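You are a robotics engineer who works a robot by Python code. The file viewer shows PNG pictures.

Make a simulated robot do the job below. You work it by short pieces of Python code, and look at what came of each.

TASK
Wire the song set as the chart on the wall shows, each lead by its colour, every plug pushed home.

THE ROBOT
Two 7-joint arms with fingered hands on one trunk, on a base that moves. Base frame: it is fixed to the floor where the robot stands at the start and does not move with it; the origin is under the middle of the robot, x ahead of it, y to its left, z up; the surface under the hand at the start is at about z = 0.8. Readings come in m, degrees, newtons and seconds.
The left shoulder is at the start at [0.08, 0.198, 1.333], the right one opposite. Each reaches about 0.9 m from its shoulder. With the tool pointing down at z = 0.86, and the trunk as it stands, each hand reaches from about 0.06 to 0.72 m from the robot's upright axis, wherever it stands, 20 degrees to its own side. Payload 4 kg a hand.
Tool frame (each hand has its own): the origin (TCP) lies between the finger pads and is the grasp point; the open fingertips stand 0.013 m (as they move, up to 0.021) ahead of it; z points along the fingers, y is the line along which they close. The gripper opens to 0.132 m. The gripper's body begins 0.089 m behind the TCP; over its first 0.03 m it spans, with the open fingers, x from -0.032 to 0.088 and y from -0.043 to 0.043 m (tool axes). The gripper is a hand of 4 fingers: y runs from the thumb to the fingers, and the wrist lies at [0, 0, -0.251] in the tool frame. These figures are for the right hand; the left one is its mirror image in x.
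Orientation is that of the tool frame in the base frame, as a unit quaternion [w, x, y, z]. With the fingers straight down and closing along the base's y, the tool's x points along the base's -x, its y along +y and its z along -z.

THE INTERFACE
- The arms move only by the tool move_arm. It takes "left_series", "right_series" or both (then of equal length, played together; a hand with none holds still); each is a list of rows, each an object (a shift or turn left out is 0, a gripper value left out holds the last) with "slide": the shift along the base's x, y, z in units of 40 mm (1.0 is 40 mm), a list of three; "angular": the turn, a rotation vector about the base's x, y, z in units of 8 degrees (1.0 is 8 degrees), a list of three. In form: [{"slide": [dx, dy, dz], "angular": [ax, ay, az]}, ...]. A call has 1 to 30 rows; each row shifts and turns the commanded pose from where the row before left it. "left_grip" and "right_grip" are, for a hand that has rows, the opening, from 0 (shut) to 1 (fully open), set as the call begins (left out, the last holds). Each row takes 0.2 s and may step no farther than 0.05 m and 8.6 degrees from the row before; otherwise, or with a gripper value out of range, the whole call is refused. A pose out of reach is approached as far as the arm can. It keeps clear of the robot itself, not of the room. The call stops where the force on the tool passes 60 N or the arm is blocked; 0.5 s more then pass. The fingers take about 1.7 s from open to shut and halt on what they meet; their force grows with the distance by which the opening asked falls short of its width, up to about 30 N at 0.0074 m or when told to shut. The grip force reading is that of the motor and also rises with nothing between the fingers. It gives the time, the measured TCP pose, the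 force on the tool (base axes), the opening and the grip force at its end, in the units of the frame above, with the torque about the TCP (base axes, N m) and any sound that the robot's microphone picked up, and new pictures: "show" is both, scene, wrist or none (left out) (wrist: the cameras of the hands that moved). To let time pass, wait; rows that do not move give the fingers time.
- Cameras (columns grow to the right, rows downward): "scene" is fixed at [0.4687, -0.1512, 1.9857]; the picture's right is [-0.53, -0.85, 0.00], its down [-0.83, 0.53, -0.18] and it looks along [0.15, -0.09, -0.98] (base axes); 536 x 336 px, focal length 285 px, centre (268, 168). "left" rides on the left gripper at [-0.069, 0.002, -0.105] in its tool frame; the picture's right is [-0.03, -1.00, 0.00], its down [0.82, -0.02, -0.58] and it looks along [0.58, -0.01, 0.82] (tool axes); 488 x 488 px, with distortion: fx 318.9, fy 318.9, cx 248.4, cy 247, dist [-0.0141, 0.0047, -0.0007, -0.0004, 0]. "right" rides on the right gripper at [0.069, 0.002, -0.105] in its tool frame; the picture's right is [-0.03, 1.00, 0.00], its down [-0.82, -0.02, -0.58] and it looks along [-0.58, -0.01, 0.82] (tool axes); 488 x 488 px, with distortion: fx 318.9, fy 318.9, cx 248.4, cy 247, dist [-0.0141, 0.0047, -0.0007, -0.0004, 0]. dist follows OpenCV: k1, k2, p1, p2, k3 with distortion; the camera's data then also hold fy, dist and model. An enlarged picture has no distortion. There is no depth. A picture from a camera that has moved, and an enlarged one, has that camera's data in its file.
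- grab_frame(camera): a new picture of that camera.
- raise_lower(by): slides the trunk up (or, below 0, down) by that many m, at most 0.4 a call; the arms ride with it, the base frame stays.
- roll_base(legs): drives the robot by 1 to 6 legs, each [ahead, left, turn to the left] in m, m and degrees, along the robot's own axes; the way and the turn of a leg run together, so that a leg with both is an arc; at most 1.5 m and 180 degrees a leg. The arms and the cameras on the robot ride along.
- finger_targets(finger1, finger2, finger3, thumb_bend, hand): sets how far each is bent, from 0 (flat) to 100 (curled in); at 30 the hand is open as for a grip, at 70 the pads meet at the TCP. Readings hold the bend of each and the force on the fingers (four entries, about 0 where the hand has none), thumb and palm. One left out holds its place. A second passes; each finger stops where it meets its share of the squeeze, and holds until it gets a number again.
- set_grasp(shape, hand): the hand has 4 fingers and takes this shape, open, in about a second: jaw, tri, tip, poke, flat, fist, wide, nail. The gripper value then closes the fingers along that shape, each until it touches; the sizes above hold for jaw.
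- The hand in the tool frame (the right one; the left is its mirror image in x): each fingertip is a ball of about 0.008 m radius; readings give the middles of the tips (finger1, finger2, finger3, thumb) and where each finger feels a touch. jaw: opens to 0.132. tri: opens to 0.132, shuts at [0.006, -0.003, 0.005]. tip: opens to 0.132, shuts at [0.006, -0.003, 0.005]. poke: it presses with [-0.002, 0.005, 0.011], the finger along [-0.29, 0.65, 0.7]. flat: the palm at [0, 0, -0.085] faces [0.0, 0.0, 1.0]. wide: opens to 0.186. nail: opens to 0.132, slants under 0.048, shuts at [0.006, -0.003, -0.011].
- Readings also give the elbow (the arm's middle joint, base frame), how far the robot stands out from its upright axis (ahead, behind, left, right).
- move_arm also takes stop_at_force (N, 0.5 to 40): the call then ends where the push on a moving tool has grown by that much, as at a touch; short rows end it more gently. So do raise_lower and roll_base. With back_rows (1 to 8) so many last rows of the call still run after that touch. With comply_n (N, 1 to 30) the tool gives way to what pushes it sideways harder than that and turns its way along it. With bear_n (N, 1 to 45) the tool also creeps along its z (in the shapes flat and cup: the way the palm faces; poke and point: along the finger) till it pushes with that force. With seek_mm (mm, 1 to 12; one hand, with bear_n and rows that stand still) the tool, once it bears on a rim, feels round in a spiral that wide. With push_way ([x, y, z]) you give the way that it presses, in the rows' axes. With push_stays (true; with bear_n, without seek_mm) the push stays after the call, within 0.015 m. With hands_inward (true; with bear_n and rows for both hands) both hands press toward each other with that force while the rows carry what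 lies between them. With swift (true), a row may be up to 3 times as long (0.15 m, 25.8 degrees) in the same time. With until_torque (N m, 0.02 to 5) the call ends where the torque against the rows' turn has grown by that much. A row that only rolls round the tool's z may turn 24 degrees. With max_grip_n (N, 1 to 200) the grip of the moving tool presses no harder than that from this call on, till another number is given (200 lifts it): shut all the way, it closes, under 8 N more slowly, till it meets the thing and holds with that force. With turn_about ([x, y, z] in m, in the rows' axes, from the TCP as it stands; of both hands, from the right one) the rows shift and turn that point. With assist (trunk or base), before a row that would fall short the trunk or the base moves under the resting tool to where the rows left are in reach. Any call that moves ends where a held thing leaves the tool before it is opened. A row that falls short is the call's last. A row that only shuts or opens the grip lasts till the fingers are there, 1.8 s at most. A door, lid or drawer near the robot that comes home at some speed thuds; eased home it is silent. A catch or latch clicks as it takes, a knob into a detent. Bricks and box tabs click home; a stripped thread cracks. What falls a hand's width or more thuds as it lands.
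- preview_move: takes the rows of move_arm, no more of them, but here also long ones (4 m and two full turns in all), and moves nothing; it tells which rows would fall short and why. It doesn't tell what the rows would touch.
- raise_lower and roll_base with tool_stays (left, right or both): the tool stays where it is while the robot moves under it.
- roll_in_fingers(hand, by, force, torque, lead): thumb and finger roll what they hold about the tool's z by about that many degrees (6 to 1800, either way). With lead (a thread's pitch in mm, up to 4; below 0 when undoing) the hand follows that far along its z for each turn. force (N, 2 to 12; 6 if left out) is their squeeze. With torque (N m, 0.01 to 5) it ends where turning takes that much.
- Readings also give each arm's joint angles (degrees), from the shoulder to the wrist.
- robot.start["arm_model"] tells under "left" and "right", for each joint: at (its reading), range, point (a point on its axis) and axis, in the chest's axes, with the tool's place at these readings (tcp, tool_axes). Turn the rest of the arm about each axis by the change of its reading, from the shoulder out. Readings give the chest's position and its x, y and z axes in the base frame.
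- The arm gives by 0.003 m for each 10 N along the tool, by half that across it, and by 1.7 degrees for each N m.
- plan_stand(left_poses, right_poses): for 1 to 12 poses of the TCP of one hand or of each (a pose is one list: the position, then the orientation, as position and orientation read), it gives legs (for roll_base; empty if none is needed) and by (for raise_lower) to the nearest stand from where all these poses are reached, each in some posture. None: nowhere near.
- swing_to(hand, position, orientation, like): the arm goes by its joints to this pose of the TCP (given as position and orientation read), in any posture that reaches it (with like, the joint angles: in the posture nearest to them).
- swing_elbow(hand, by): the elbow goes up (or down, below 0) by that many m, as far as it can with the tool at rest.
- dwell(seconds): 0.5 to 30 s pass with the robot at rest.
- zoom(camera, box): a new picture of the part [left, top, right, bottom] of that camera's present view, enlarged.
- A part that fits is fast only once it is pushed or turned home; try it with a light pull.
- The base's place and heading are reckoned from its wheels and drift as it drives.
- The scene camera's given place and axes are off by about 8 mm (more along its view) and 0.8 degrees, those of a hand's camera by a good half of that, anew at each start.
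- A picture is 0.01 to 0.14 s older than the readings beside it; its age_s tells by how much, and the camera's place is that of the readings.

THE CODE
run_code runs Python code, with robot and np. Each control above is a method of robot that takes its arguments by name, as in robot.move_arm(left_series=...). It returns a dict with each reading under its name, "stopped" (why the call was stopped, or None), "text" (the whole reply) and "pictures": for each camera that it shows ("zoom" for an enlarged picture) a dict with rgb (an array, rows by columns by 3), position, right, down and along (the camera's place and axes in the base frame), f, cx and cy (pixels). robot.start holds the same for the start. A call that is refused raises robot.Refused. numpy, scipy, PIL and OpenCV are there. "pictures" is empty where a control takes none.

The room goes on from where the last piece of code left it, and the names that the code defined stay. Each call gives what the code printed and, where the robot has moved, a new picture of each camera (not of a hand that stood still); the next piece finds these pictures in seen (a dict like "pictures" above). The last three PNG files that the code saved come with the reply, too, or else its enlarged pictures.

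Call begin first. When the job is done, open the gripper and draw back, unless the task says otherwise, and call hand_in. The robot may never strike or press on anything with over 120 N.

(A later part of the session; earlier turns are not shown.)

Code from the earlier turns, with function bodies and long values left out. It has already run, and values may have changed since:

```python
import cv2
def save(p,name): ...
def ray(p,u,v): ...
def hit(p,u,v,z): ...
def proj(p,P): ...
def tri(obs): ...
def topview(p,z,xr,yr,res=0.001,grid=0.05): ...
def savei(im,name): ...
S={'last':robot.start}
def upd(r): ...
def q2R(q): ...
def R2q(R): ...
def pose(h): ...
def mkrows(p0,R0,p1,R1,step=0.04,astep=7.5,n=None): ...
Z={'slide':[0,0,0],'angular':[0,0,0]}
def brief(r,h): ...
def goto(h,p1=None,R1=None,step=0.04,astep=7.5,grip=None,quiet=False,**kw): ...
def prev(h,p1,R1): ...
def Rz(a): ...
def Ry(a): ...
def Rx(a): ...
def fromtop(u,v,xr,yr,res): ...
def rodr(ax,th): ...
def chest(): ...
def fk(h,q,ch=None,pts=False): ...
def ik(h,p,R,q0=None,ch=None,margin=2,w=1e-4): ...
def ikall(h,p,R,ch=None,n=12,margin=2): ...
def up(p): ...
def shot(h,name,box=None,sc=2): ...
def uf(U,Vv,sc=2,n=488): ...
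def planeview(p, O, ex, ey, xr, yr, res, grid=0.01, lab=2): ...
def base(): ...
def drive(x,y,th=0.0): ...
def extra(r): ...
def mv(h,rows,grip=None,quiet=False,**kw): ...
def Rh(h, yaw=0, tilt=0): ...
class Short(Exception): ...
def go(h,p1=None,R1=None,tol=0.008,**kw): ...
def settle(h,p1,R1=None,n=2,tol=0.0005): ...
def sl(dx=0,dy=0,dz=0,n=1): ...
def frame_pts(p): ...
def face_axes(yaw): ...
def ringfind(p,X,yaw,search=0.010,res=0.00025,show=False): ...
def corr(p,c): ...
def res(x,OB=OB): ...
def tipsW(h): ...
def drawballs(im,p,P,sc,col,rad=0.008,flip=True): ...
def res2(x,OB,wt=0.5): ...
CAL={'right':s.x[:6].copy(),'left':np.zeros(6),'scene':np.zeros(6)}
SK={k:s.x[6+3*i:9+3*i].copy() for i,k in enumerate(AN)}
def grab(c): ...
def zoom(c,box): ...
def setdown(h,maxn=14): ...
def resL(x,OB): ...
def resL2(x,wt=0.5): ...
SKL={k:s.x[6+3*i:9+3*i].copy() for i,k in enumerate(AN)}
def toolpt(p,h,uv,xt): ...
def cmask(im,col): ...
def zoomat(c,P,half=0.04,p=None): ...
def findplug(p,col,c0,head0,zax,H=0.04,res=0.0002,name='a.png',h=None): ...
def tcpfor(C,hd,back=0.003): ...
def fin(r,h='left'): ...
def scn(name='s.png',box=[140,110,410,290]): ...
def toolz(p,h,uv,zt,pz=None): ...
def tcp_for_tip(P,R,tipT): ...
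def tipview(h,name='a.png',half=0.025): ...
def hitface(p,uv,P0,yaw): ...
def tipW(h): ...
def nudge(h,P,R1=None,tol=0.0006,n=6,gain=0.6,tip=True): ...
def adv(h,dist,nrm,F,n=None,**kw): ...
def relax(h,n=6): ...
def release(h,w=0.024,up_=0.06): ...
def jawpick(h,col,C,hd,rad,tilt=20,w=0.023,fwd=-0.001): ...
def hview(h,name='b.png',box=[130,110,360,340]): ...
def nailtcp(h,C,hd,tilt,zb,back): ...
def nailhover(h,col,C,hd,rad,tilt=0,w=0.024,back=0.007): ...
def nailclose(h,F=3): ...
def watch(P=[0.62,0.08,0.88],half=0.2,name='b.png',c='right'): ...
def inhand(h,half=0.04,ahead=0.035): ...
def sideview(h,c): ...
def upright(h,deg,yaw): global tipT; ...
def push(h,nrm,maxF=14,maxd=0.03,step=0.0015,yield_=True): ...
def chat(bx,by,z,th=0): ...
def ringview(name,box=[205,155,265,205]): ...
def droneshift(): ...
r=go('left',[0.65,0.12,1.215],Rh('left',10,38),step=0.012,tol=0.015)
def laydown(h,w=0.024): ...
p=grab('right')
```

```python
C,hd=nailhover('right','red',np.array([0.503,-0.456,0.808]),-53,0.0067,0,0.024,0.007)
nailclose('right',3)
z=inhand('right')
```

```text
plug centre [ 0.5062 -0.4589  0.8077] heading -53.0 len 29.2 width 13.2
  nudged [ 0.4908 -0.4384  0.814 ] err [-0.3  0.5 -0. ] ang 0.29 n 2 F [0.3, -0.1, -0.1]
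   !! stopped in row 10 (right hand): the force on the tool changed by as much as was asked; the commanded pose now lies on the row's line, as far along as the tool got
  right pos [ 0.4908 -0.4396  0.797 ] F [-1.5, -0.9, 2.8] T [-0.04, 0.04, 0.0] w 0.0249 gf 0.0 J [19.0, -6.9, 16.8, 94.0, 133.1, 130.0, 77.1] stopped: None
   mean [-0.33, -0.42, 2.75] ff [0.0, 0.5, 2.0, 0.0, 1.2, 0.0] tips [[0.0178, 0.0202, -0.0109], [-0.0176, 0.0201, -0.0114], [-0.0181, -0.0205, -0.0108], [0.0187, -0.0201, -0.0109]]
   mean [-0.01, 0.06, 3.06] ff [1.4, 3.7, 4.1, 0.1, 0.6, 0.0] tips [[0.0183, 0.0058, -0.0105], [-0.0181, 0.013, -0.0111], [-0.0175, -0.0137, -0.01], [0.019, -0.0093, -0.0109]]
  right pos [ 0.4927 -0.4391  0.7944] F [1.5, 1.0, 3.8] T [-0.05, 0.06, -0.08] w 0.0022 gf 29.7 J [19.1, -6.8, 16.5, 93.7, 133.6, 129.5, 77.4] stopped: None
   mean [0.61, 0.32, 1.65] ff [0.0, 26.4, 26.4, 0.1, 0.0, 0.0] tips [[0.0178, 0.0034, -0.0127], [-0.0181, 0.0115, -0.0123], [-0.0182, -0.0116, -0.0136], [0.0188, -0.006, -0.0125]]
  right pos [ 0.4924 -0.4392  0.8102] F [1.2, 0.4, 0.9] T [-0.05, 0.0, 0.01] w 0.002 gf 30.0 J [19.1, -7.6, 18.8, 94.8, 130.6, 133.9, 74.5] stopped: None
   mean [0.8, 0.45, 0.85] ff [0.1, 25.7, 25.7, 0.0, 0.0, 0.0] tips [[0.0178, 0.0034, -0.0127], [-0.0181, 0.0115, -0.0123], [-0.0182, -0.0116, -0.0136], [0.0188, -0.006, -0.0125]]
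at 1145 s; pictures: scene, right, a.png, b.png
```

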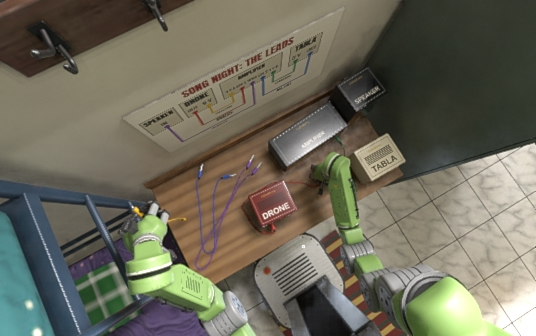

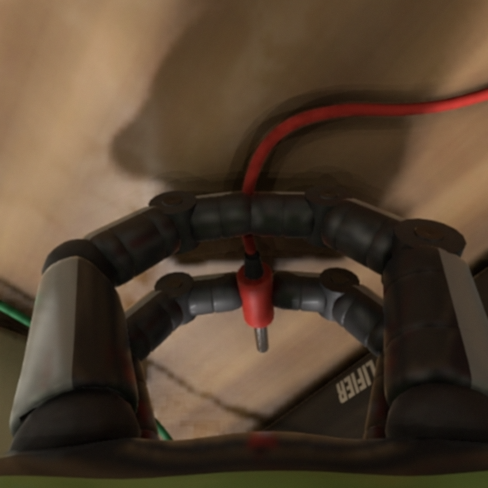

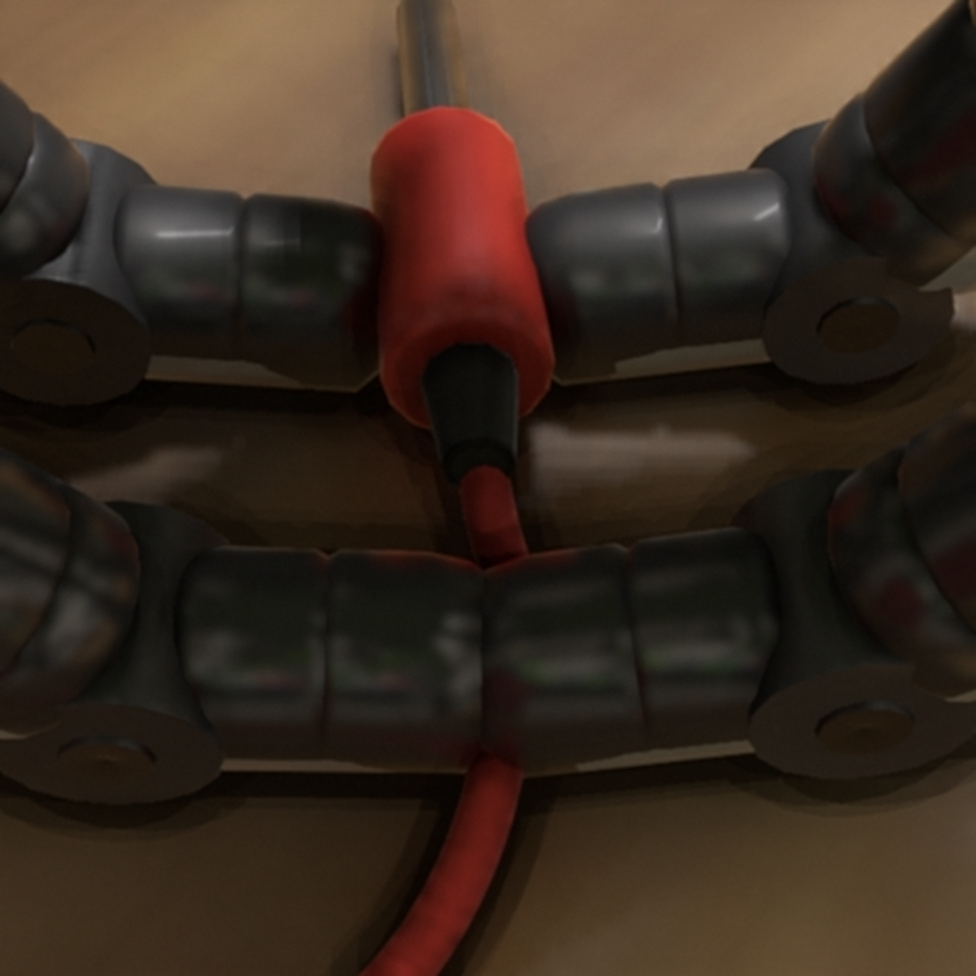

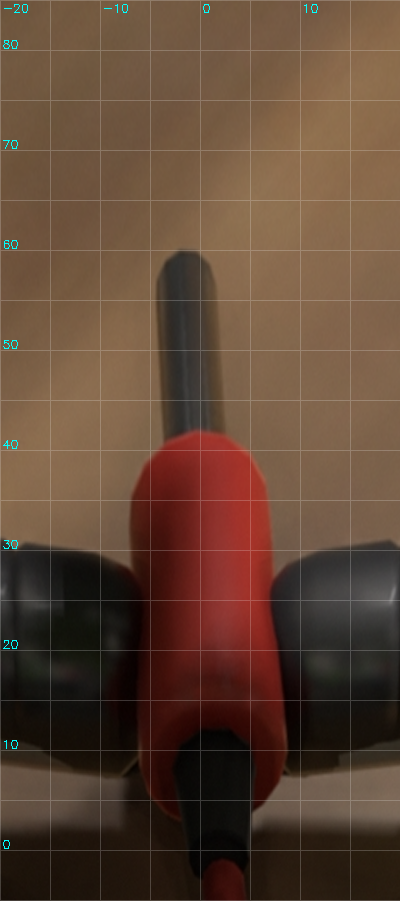

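```python
print(SK); print(SKL)
from scipy.optimize import brentq
def plugfit(h,tail,tip,L=0.068,rpin=0.0032,z0=-0.012):
    # tail,tip: (lateral right, forward) mm in inhand() plane view; tip = outline end
    sx=1 if h=='left' else -1
    H=93.;ut=tip[1]-rpin*1000/np.cos(np.arctan((tip[1]+66)/H)); d0=(z0+0.012)*1000
    def s_(u,th): return ((u+69)*(H+d0)-87*H)/(H*np.cos(th)-(u+69)*np.sin(th))
    th=brentq(lambda t:s_(ut,t)-s_(tail[1],t)-(L-rpin)*1000,-0.6,0.45)
    s1=s_(ut,th); s0=s_(tail[1],th)
    l1=tip[0]*(H+d0+s1*np.sin(th))/H; l0=tail[0]*(H+d0+s0*np.sin(th))/H
    yaw=-np.degrees(np.arctan2(l1-l0,(L-rpin)*1000)); s=s1+rpin*1000
    T=np.array([sx*(18+s*np.cos(th)),sx*l1,z0*1000+s*np.sin(th)])/1000
    print('pitch down %.1f yaw left %.1f tipT'%(np.degrees(th),yaw),T.round(4)); return T,np.degrees(th),yaw
tipT,pit,yw=plugfit('right',(2.5,-1.5),(-1.5,60))
RI=Rh('right',2-yw,pit)
go('right',[0.49,-0.43,0.85],None,step=0.015,quiet=True)
P=np.array([0.575,-0.412,0.84])
go('right',tcp_for_tip(P,RI,tipT),RI,step=0.015,astep=5,tol=0.012)
nudge('right',P,RI)
p=shot('right','a.png'); z=tipview('right','b.png',0.04)
```

```text
{'9VA': array([ 0.59278732, -0.3572937 ,  0.83912323]), 'CH1': array([ 0.59568686, -0.41201068,  0.83803427]), 'SPKR': array([ 0.59725058, -0.46745479,  0.83821974]), 'CH2': array([ 0.59876511, -0.52288271,  0.83851839]), '9VB': array([ 0.60013218, -0.57841238,  0.83883306])}
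{'9VA': array([ 0.59332984, -0.35810867,  0.84004093]), 'CH1': array([ 0.59463744, -0.41260583,  0.84017044]), 'SPKR': array([ 0.59606977, -0.46727201,  0.84017622]), 'CH2': array([ 0.5963626 , -0.52139738,  0.84106674]), '9VB': array([ 0.59769535, -0.57601011,  0.84108658])}
pitch down 6.5 yaw left 3.5 tipT [-0.0643  0.0016 -0.0067]
  right pos [ 0.5128 -0.4113  0.8245] F [-0.3, 0.5, 0.8] T [0.02, 0.02, 0.01] w 0.002 gf 30.0 J [14.6, -11.6, 22.8, 98.1, 134.8, 129.0, 31.4] stopped: None
   err mm [ 1.   0.6 -1.5] deg 0.67
  nudged [ 0.5753 -0.4125  0.84  ] err [ 0.3 -0.5 -0. ] ang 0.44 n 4 F [-0.5, -1.7, 0.7]
at 1158 s; pictures: scene, right, a.png, b.png
```

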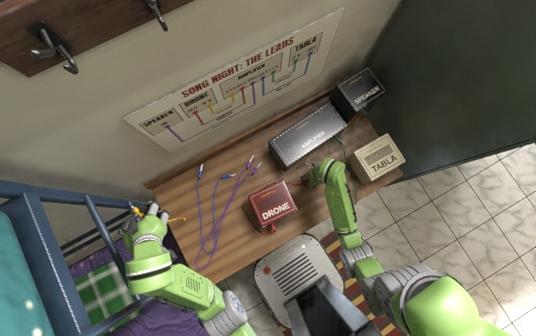

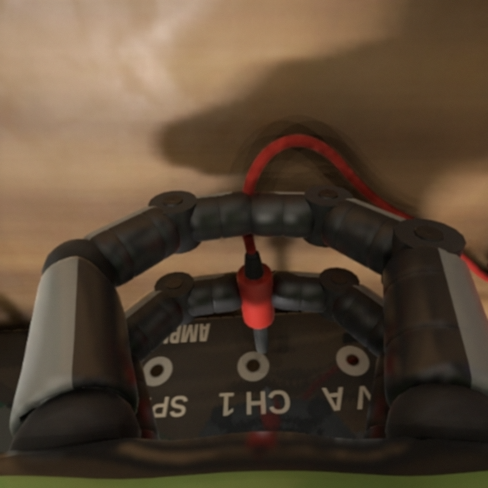

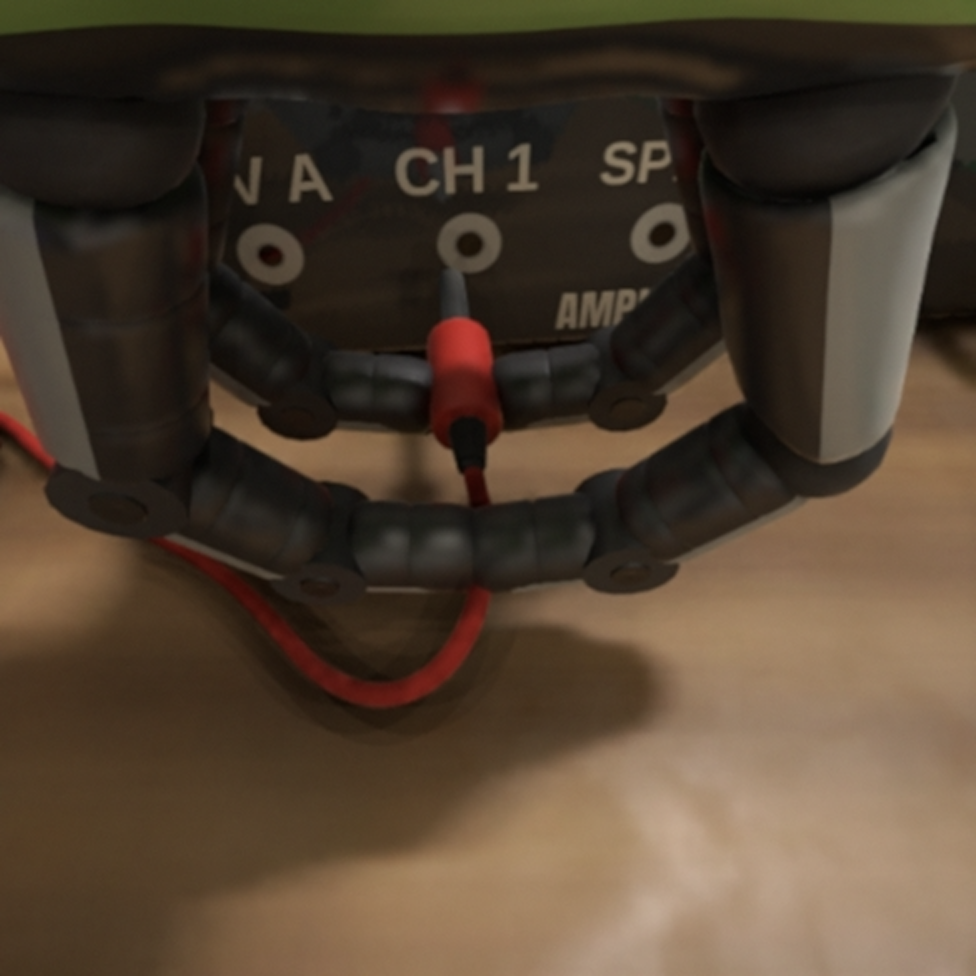

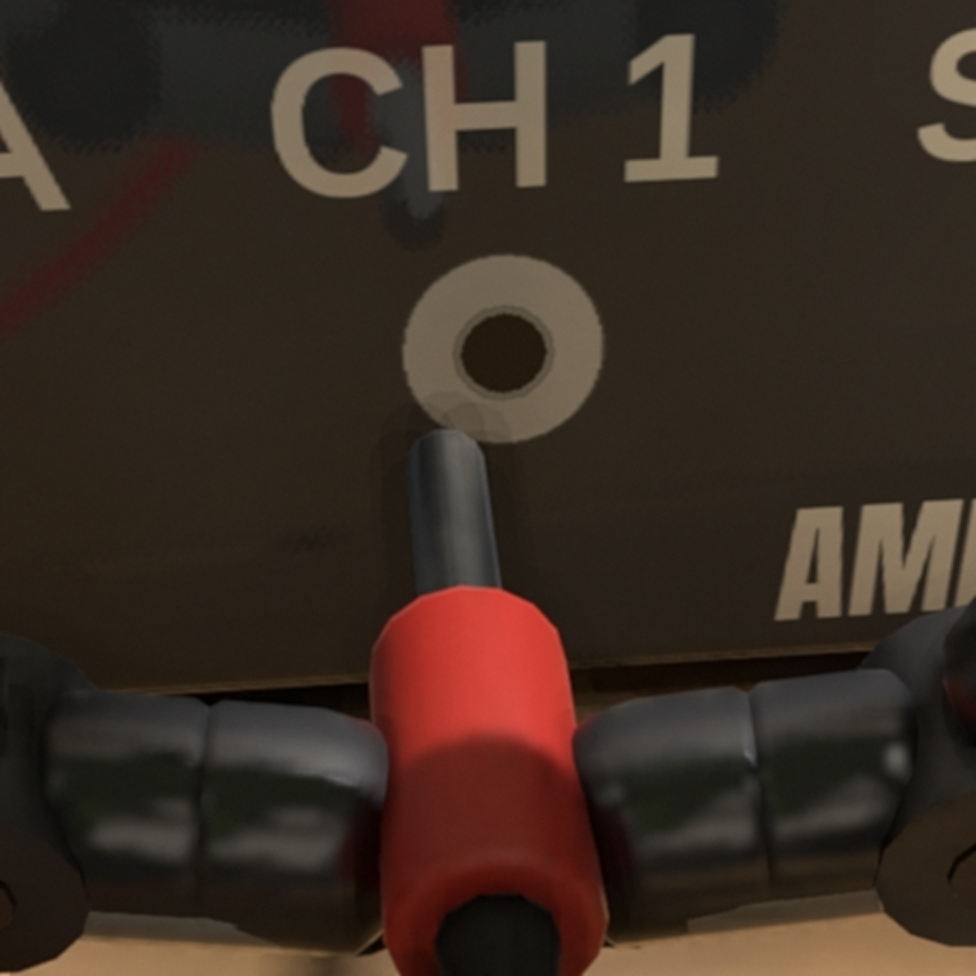

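```python
def sockfit(h,z,tipc,refl,hole,yaw,rpin=0.0032):
    n,l=face_axes(yaw); Tc=tipW(h)-n*rpin
    print('tip px pred',(488-proj(z,Tc)[0])*2,'seen',tipc)
    # put tip on its seen ray
    o,d=ray(z,*uf(*tipc)); Tc2=o+d*((Tc-o)@d)/(d@d)
    if refl is not None:
        o2,d2=ray(z,*uf(*refl)); A=np.stack([2*n,-d2],1); x,*_=np.linalg.lstsq(A,o2-Tc2,rcond=None); print('gap tip-face mm',round((x[0]-rpin)*1000,1),'resid',np.round((A@x-(o2-Tc2))*1000,1))
        P0=Tc2+n*x[0]; Hh=hitface(z,uf(*hole),P0,yaw); print('hole',Hh.round(4))
    o3,d3=ray(z,*uf(*hole)); Hz=o3+d3*(0.8392-o3[2])/d3[2]; print('hole by z',Hz.round(4),'tip corr',np.round((Tc2-Tc)*1000,1))
    return (Hh if refl is not None else Hz)-(Tc2-Tc)
Hs=sockfit('right',z,(447,463),(413,218),(504,352),2)
for x in (0.595,0.60,0.605):
    a=[hitface(p,uf(*q),np.array([x,-0.412,0.84]),2) for q in [(271,254),(470,243),(662,233)]]; print(x,np.round(a,4).tolist(),np.linalg.norm(a[0]-a[2])/2)
```

```text
tip px pred [488.95358697 510.15091991] seen (447, 463)
gap tip-face mm 18.3 resid [ 0.  -0.1  0. ]
hole [ 0.5957 -0.4153  0.8407]
hole by z [ 0.5986 -0.4154  0.8392] tip corr [1.9 3.1 3.1]
0.595 [[0.5932, -0.3606, 0.841], [0.5951, -0.4156, 0.8411], [0.5971, -0.4707, 0.8412]] 0.055104233252238205
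0.6 [[0.5982, -0.3592, 0.8383], [0.6001, -0.4158, 0.8384], [0.6021, -0.4727, 0.8385]] 0.0567542849363235
0.605 [[0.6031, -0.3579, 0.8356], [0.6051, -0.4161, 0.8357], [0.6072, -0.4746, 0.8358]] 0.05840433662040886
at 1158 s; pictures: none, as the robot has not moved
```

```python
z2=inhand('right'); print(z['rgb'].shape)
r=mv('right',[Z]*3); fin(r,'right')
```

```text
(488, 488, 3)
  right pos [ 0.5122 -0.4125  0.8256] F [-0.5, 0.1, -0.8] T [-0.02, 0.01, 0.04] w 0.002 gf 30.2 J [14.9, -11.6, 22.9, 98.2, 135.3, 129.0, 30.9] stopped: None
   mean [-0.07, -0.11, -0.58] ff [0.0, 25.6, 25.6, 0.0, 0.1, 0.0] tips [[0.0178, 0.0034, -0.0127], [-0.0181, 0.0115, -0.0123], [-0.0182, -0.0116, -0.0136], [0.0188, -0.0053, -0.0131]]
at 1164 s; pictures: scene, b.png
```

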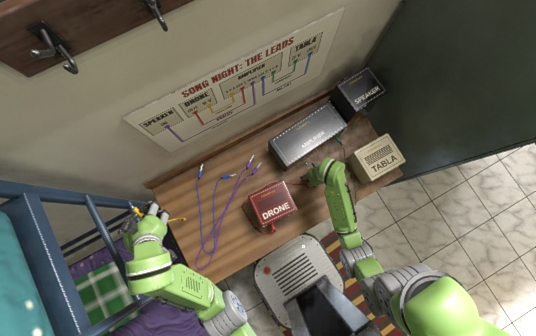

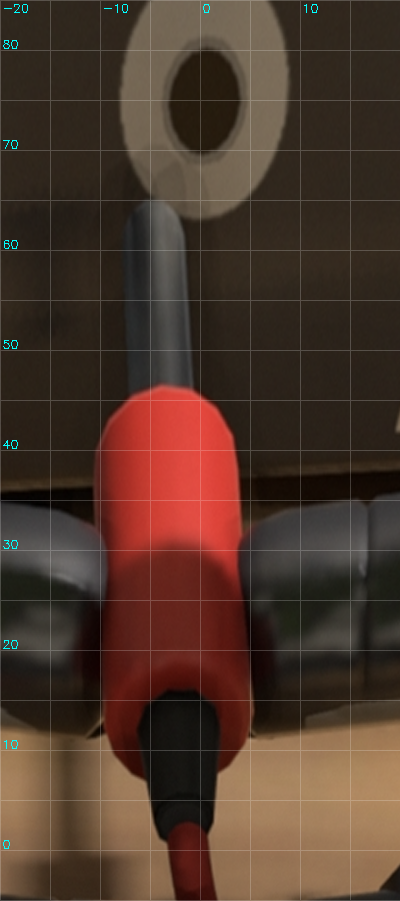

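```python
print(CAL)
pT,RT=pose('right')
for q in (z,z2,grab('right'),robot.grab_frame(camera='right')['pictures']['right']):
    print(np.round(RT.inv().apply(np.array(q['position'])-pT),4),np.round(RT.inv().apply(q['along']),4),np.round(RT.inv().apply(q['right']),4),q['f'],q['cx'],q['cy'])
```

```text
{'right': array([ 0.01622673, -0.01411459,  0.00931537, -0.00018028,  0.00382368,
       -0.00925042]), 'left': array([ 0.012213  , -0.00573181,  0.00034134,  0.00340347,  0.00493139,
       -0.00046396]), 'scene': array([0., 0., 0., 0., 0., 0.])}
[ 0.0712  0.004  -0.1155] [-0.5621 -0.0287  0.8266] [-0.042   0.9991  0.0062] 1004.0 221.2 -63.2
[ 0.0712  0.004  -0.1155] [-0.5621 -0.0287  0.8266] [-0.042   0.9991  0.0061] 885.3 237.8 69.3
[ 0.0712  0.004  -0.1155] [-0.5621 -0.0287  0.8266] [-0.0421  0.9991  0.0061] 318.9 248.4 247.0
[ 0.069   0.0041 -0.1057] [-0.5759 -0.015   0.8173] [-2.640e-02  9.996e-01 -2.000e-04] 318.9 248.4 247.0
at 1167 s; pictures: none, as the robot has not moved
```

```python
q=zoom('right',[170,180,340,350]); im=cv2.resize(q['rgb'],None,fx=2,fy=2,interpolation=cv2.INTER_CUBIC).copy()
W=tipsW('right')
for P_ in W:
    uv=proj(q,P_)[0]; D=(P_-q['position'])@q['along']; cv2.circle(im,(int(uv[0]*2),int(uv[1]*2)),int(0.008/D*q['f']*2),(0,255,0),1); cv2.circle(im,(int(uv[0]*2),int(uv[1]*2)),3,(0,255,0),-1)
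savei(im[::-1,::-1].copy(),'a.png')
q=zoom('left',[160,180,330,350]); im=cv2.resize(q['rgb'],None,fx=2,fy=2,interpolation=cv2.INTER_CUBIC).copy()
for P_ in tipsW('left'):
    uv=proj(q,P_)[0]; D=(P_-q['position'])@q['along']; cv2.circle(im,(int(uv[0]*2),int(uv[1]*2)),int(0.008/D*q['f']*2),(0,255,0),1); cv2.circle(im,(int(uv[0]*2),int(uv[1]*2)),3,(0,255,0),-1)
savei(im[::-1,::-1].copy(),'b.png')
```

```text
at 1171 s; pictures: a.png, b.png
```

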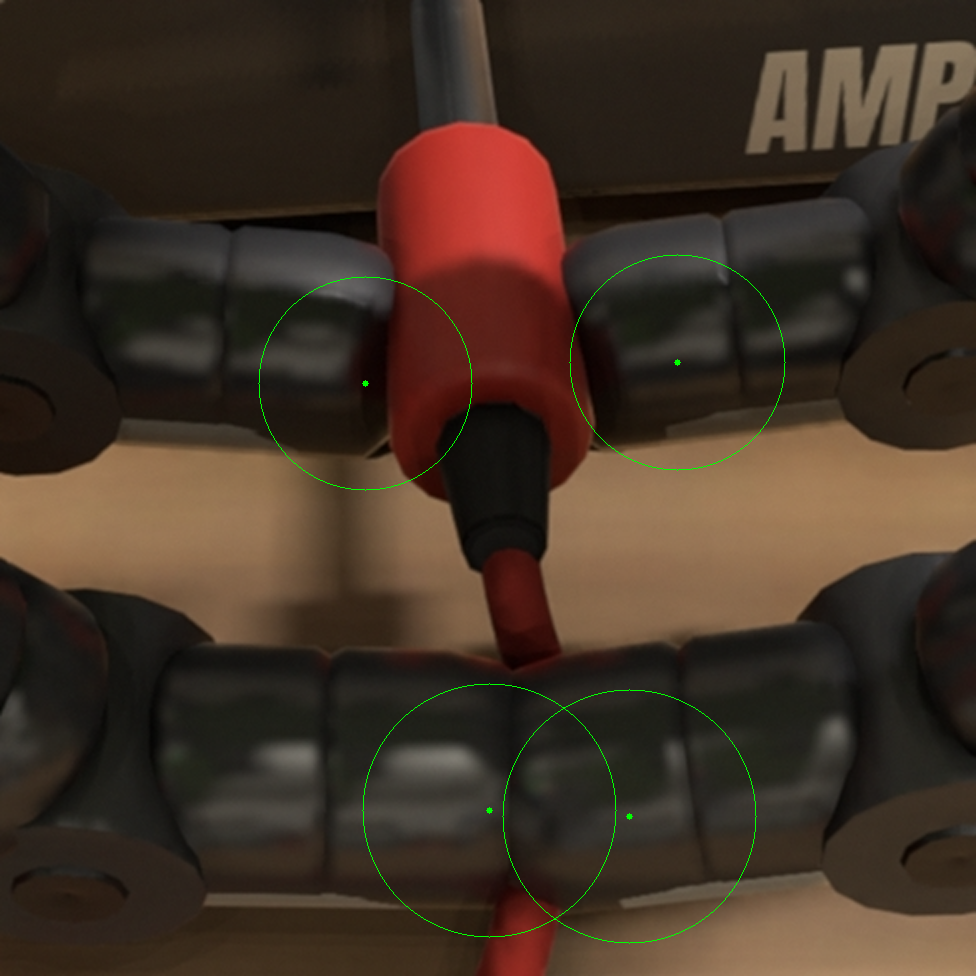

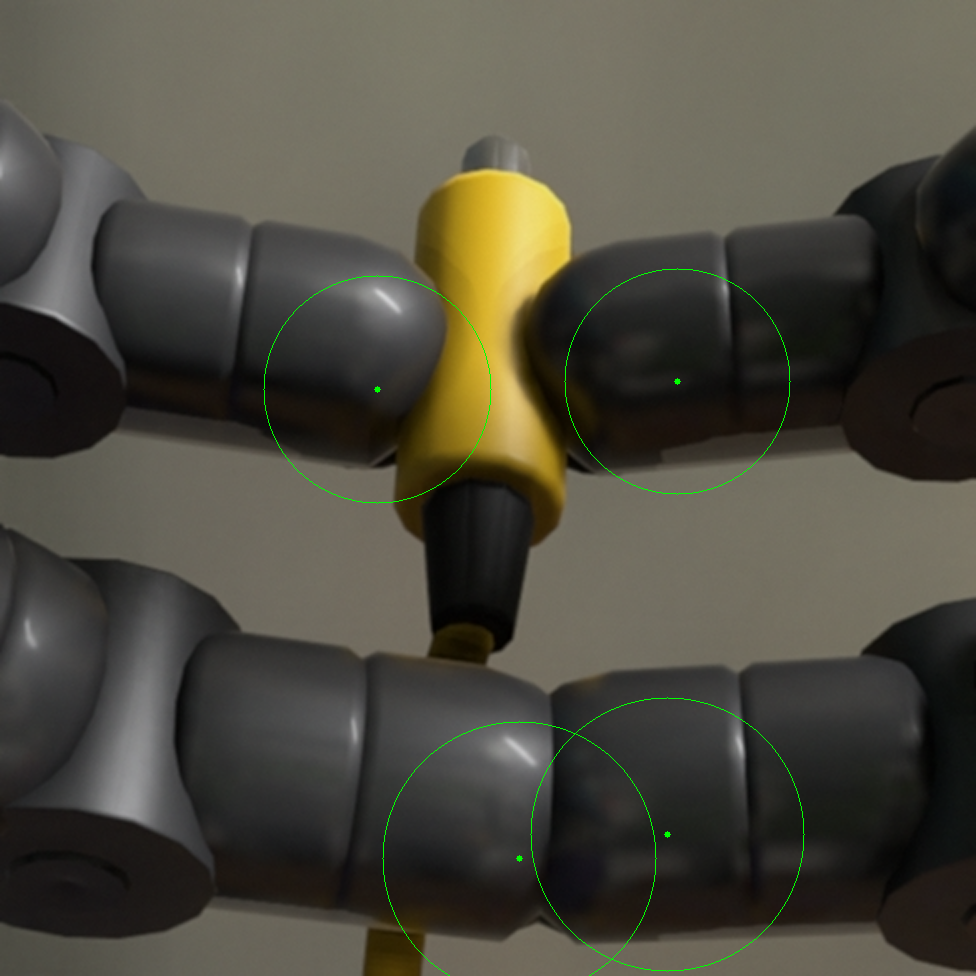

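```python
raw=grab('right'); pT,RT=pose('right')
def pv(q): return planeview(q,pT+RT.apply([0,0,-0.012]),RT.apply([0,-1,0]),RT.apply([-1,0,0]),(-0.02,0.02),(-0.005,0.085),0.00015,0.005)
ims=[pv(raw),pv(zoom('right',[170,200,346,376])),pv(z2),pv(corr(robot.grab_frame(camera='right')['pictures']['right'],np.zeros(6)))]
savei(np.hstack(ims),'a.png')
print(S['last']['right_position'],S['last']['right_orientation'],raw['position'])
```

```text
[0.5122, -0.4125, 0.8256] [0.06, 0.012, 0.998, 0.0] [ 0.4278361 -0.4066564  0.9317289]
at 1175 s; pictures: a.png
```

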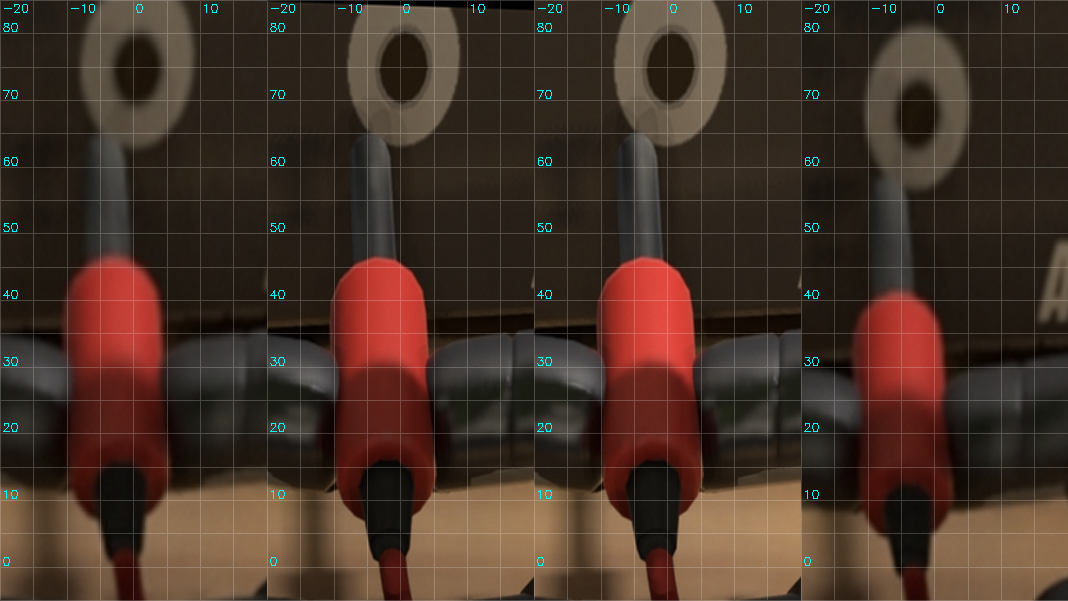

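```python
for h in ('left','right'):
    q=robot.grab_frame(camera=h)['pictures'][h]; pT,RT=pose(h); nom=np.array([-0.069 if h=='left' else 0.069,0.002,-0.105])
    e=np.array(q['position'])-(pT+RT.apply(nom)); print(h,'base err',np.round(e*1000,1),'tool',np.round(RT.inv().apply(e)*1000,1),np.round(RT.inv().apply(q['along']),4),np.round(RT.inv().apply(q['right']),4))
    s=robot.start; q=s['pictures'][h]; pT=np.array(s[h+'_position']); RT=q2R(s[h+'_orientation'])
    e=np.array(q['position'])-(pT+RT.apply(nom)); print(h,'start base err',np.round(e*1000,1),'tool',np.round(RT.inv().apply(e)*1000,1),np.round(RT.inv().apply(q['along']),4),np.round(RT.inv().apply(q['right']),4))
```

```text
left base err [-1.4  1.2 -1.3] tool [-1.7 -1.4  0.3] [ 0.58   -0.0159  0.8144] [-2.730e-02 -9.996e-01 -1.000e-04]
left start base err [ 1.1 -0.3 -1.5] tool [-1.1 -0.3  1.5] [ 0.5775 -0.0135  0.8163] [-0.0252 -0.9997  0.0013]
right base err [0.  2.1 0.7] tool [-0.   2.1 -0.7] [-0.5759 -0.015   0.8173] [-2.640e-02  9.996e-01 -2.000e-04]
right start base err [-0.9 -0.8 -0.4] tool [ 0.9 -0.8  0.4] [-0.5743 -0.0124  0.8186] [-0.0229  0.9997 -0.001 ]
at 1178 s; pictures: none, as the robot has not moved
```

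```python
def rigid(q,h):
    s=-1 if h=='left' else 1; pT,RT=pose(h); q=dict(q)
    al=np.array([-0.5765*s,-0.0138,0.817]); ri=np.array([-0.0253,0.9997*s,0.0]); al/=np.linalg.norm(al); ri-=al*(ri@al); ri/=np.linalg.norm(ri); dn=np.cross(al,ri)
    q['position']=pT+RT.apply([0.069*s,0.002,-0.105]); q['along']=RT.apply(al); q['right']=RT.apply(ri); q['down']=RT.apply(dn); return q
def grab(c):
    q=robot.grab_frame(camera=c)['pictures'][c]
    return corr(q if c=='scene' else rigid(q,c),CAL[c])
def zoom(c,box):
    q=robot.zoom(camera=c,box=[int(b) for b in box])['pictures']['zoom']
    return corr(q if c=='scene' else rigid(q,c),CAL[c])
def pvh(h):
    p,R=pose(h); sx=1 if h=='left' else -1; z=zoomat(h,p+R.apply([0.035*sx,0,-0.011]),0.04)
    return planeview(z,p+R.apply([0,0,-0.012]),R.apply([0,sx,0]),R.apply([sx,0,0]),(-0.02,0.02),(-0.005,0.085),0.0001,0.005)
savei(np.hstack([pvh('left'),pvh('right')]),'a.png')
```

```text
at 1182 s; pictures: a.png
```

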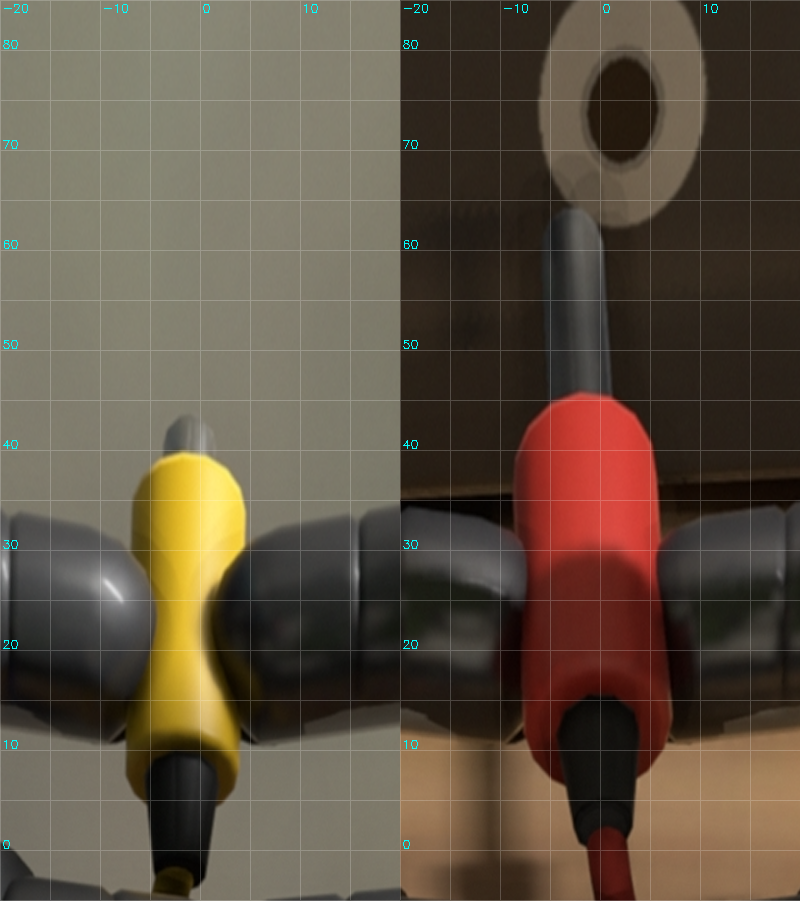

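```python
nA,lA=face_axes(2); print(Hs)
nudge('right',Hs-nA*0.005,RI)
z=tipview('right','a.png',0.02)
```

```text
[ 0.59379951 -0.41841231  0.83762757]
  nudged [ 0.5888 -0.4184  0.8374] err [ 0.   0.2 -0.2] ang 0.19 n 5 F [-0.1, -0.5, -0.4]
at 1190 s; pictures: scene, right, a.png
```

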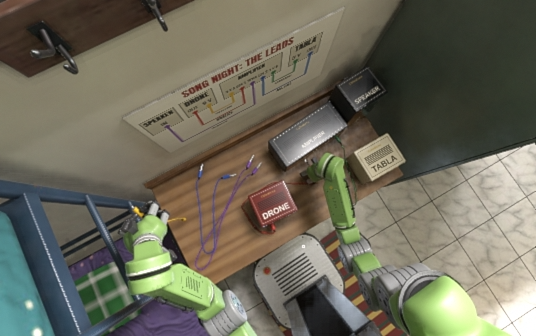

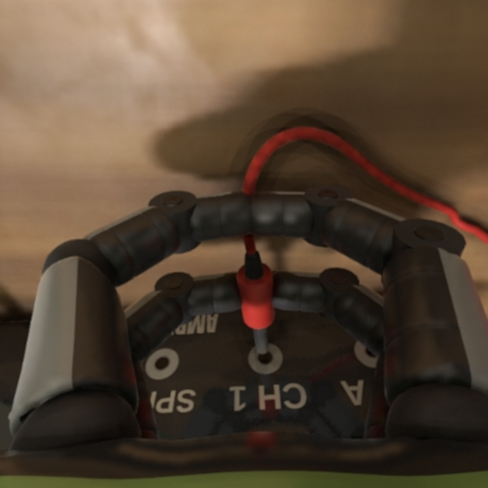

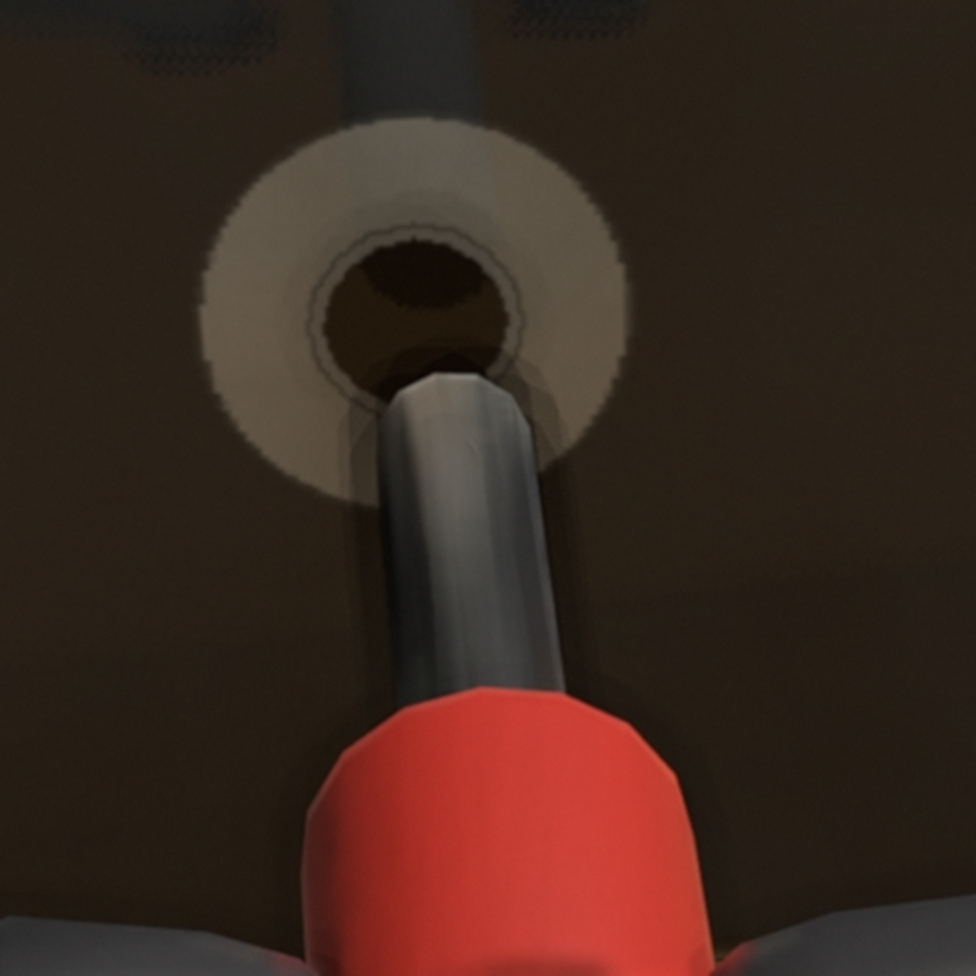

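```python
P=tipW('right')+lA*0.001+[0,0,0.001]+nA*0.002
nudge('right',P,RI,tol=0.0005)
z=tipview('right','a.png',0.02)
r=push('right',nA,maxF=9,maxd=0.024)
hview('right','b.png',[150,230,370,450]); print(tipW('right'))
```

```text
nudged [ 0.5912 -0.4174  0.8387] err [ 0.4 -0.1  0.3] ang 0.19 n 5 F [-0.3, -0.6, -1.2]
  d -0.4 lat 0.0 z 0.8 [0.35, -0.28, -0.41] other [0.3, 0.0, 0.1]
  d 1.9 lat -0.2 z 0.2 [-0.23, 0.36, 0.14] other [0.6, -0.3, -0.4]
  d 3.1 lat -1.0 z 1.0 [-0.07, -0.08, -0.29] other [-0.6, 0.3, 0.5]
  d 4.7 lat 0.3 z -0.4 [0.18, 0.08, -0.75] other [0.6, 0.3, 0.4]
  d 7.0 lat -1.5 z -0.2 [0.04, -0.05, -0.61] other [0.0, -0.3, -0.8]
  d 8.3 lat -0.5 z 0.1 [-0.69, 0.28, -0.7] other [0.5, -0.3, -0.2]
  d 9.4 lat -0.0 z 0.4 [-0.07, -0.09, -0.59] other [-0.2, -0.4, 0.3]
  d 10.8 lat 0.8 z -1.2 [-0.1, 0.39, 0.54] other [-0.8, -0.3, -0.3]
  d 13.5 lat -0.7 z -1.0 [-0.21, 0.41, 0.25] other [-0.1, 0.0, -0.4]
  d 14.6 lat 0.8 z 0.2 [-0.08, -0.04, 0.5] other [0.3, 0.8, -1.0]
  d 15.1 lat 0.5 z 0.3 [-2.31, 0.21, -1.06] other [-0.6, 0.6, -0.8]
  d 16.4 lat 0.6 z -0.7 [-3.92, 0.04, -0.64] other [-0.4, 0.6, -0.8]
  d 17.0 lat 0.8 z -0.7 [-4.92, 0.04, -0.88] other [-0.3, 0.0, -0.3]
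  d 19.8 lat 0.4 z -0.3 [-3.58, -0.02, -1.1] other [-0.3, 0.0, -0.6]
  d 20.2 lat -1.1 z -1.4 [-3.66, -0.18, -0.83] other [0.2, -0.7, -0.5]
  d 21.7 lat -0.2 z -0.9 [-4.55, -0.85, -1.16] other [-0.2, -0.6, -0.5]
[ 0.61291673 -0.41685308  0.83783918]
at 1217 s; pictures: scene, right, a.png, b.png
```

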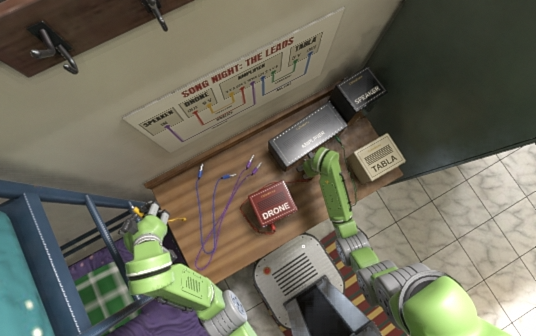

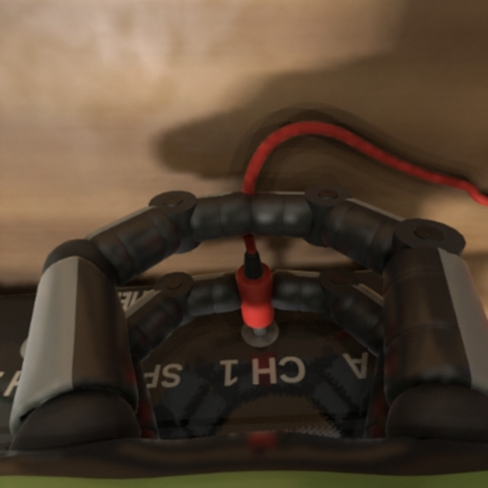

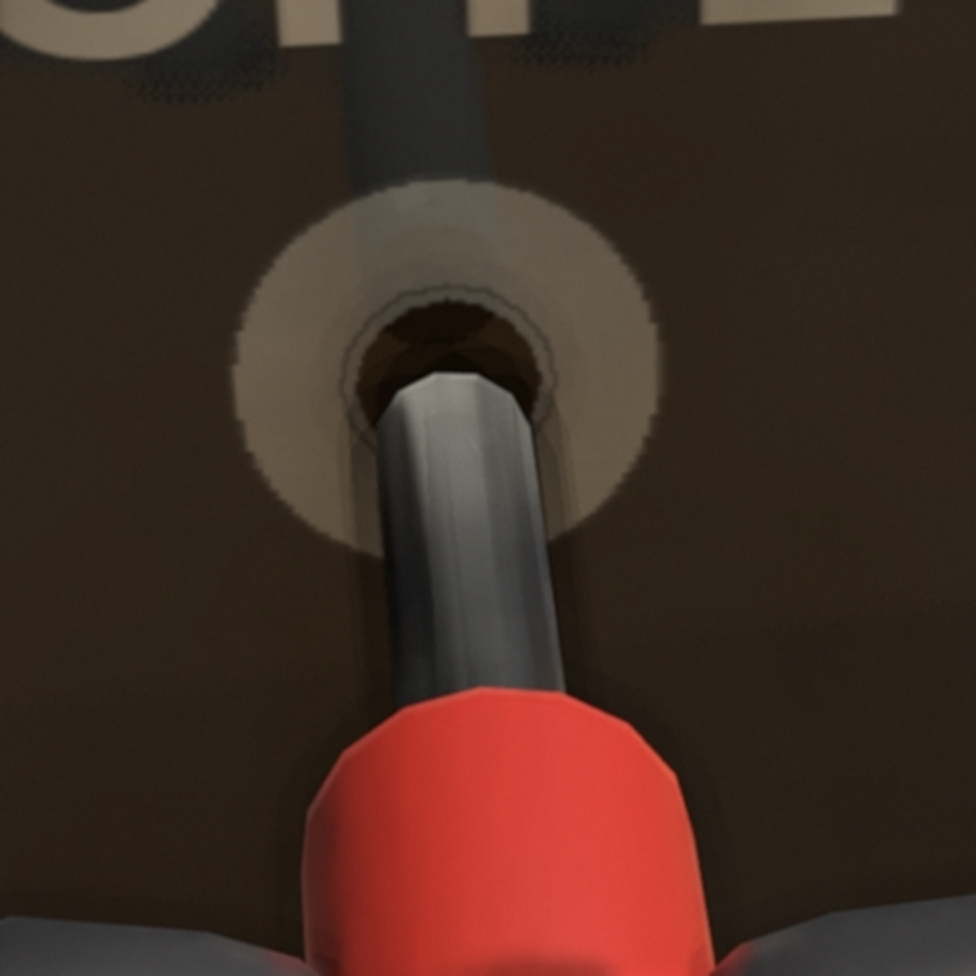

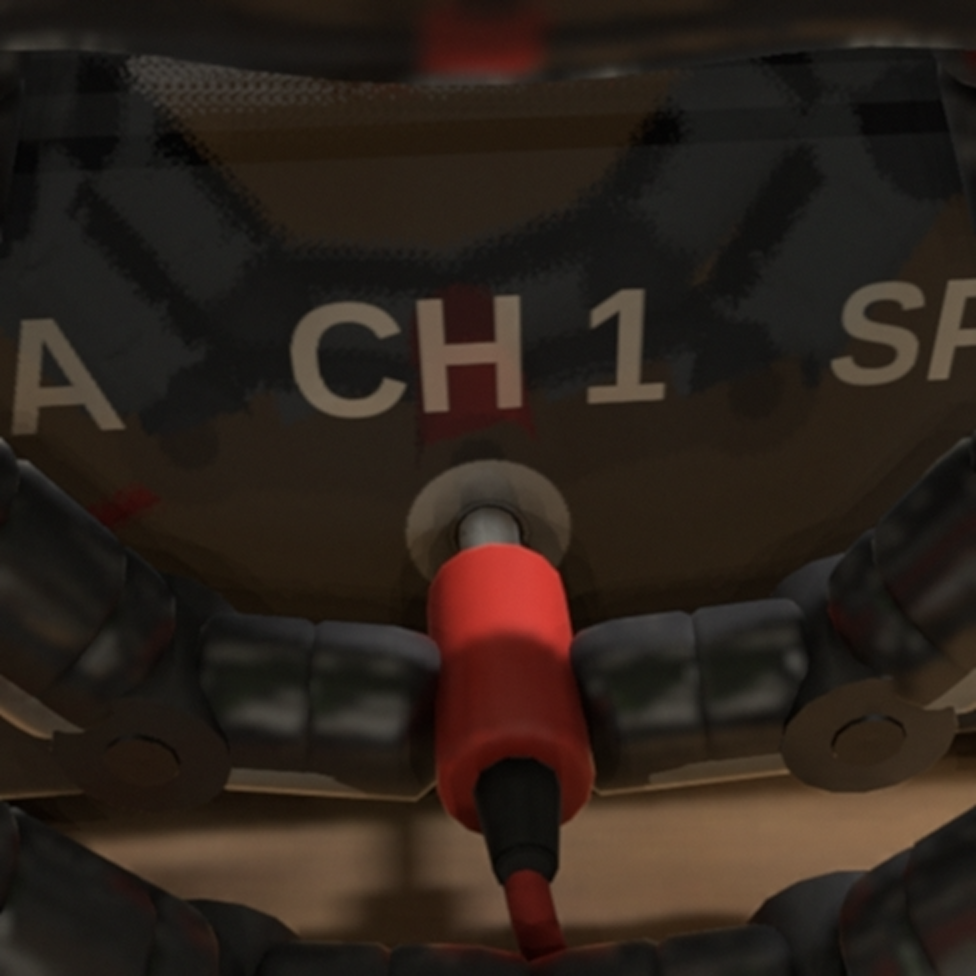

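```python
r=push('right',nA,maxF=16,maxd=0.021)
hview('right','b.png',[150,230,370,450]); print(tipW('right'))
```

```text
d 1.3 lat 0.4 z 0.2 [-4.95, -0.41, -1.33] other [0.3, 0.5, -0.2]
  d 1.8 lat 0.6 z 0.1 [-6.9, -1.01, -1.63] other [0.8, 0.1, -0.4]
  d 3.5 lat 0.6 z -0.5 [-9.3, -1.85, -0.88] other [1.1, 0.4, -0.4]
  d 2.5 lat 0.6 z -1.2 [-11.08, -0.98, -0.86] other [0.1, -0.7, 0.0]
  d 4.9 lat 0.4 z -1.2 [-9.83, -1.0, -0.5] other [-0.2, 0.0, -0.6]
  d 7.6 lat 1.5 z -1.5 [-9.25, -0.82, -0.89] other [-0.5, 0.0, -0.7]
  d 7.0 lat 0.7 z -0.8 [-8.68, -0.89, -1.22] other [0.7, 0.5, 0.5]
  d 10.7 lat 0.6 z -0.7 [-9.11, -1.36, -0.46] other [-0.8, -0.9, 0.5]
  d 11.4 lat 0.9 z -0.3 [-9.57, -0.95, -1.57] other [0.7, 0.7, 0.0]
   !! heard: snap
  d 12.9 lat 1.2 z -0.8 [-9.53, -0.84, -1.13] other [0.5, 0.0, -0.5]
  d 13.6 lat -0.3 z 0.2 [-11.4, -1.17, -1.24] other [-0.6, -0.2, -0.5]
  d 13.8 lat -0.0 z 0.0 [-14.32, -2.39, -0.54] other [0.4, -0.1, -0.7]
  d 14.1 lat -0.1 z -0.2 [-18.14, -1.44, -0.33] other [0.7, -0.2, -0.1]
[ 0.62701634 -0.41650167  0.83764064]
at 1233 s; pictures: scene, right, b.png
```

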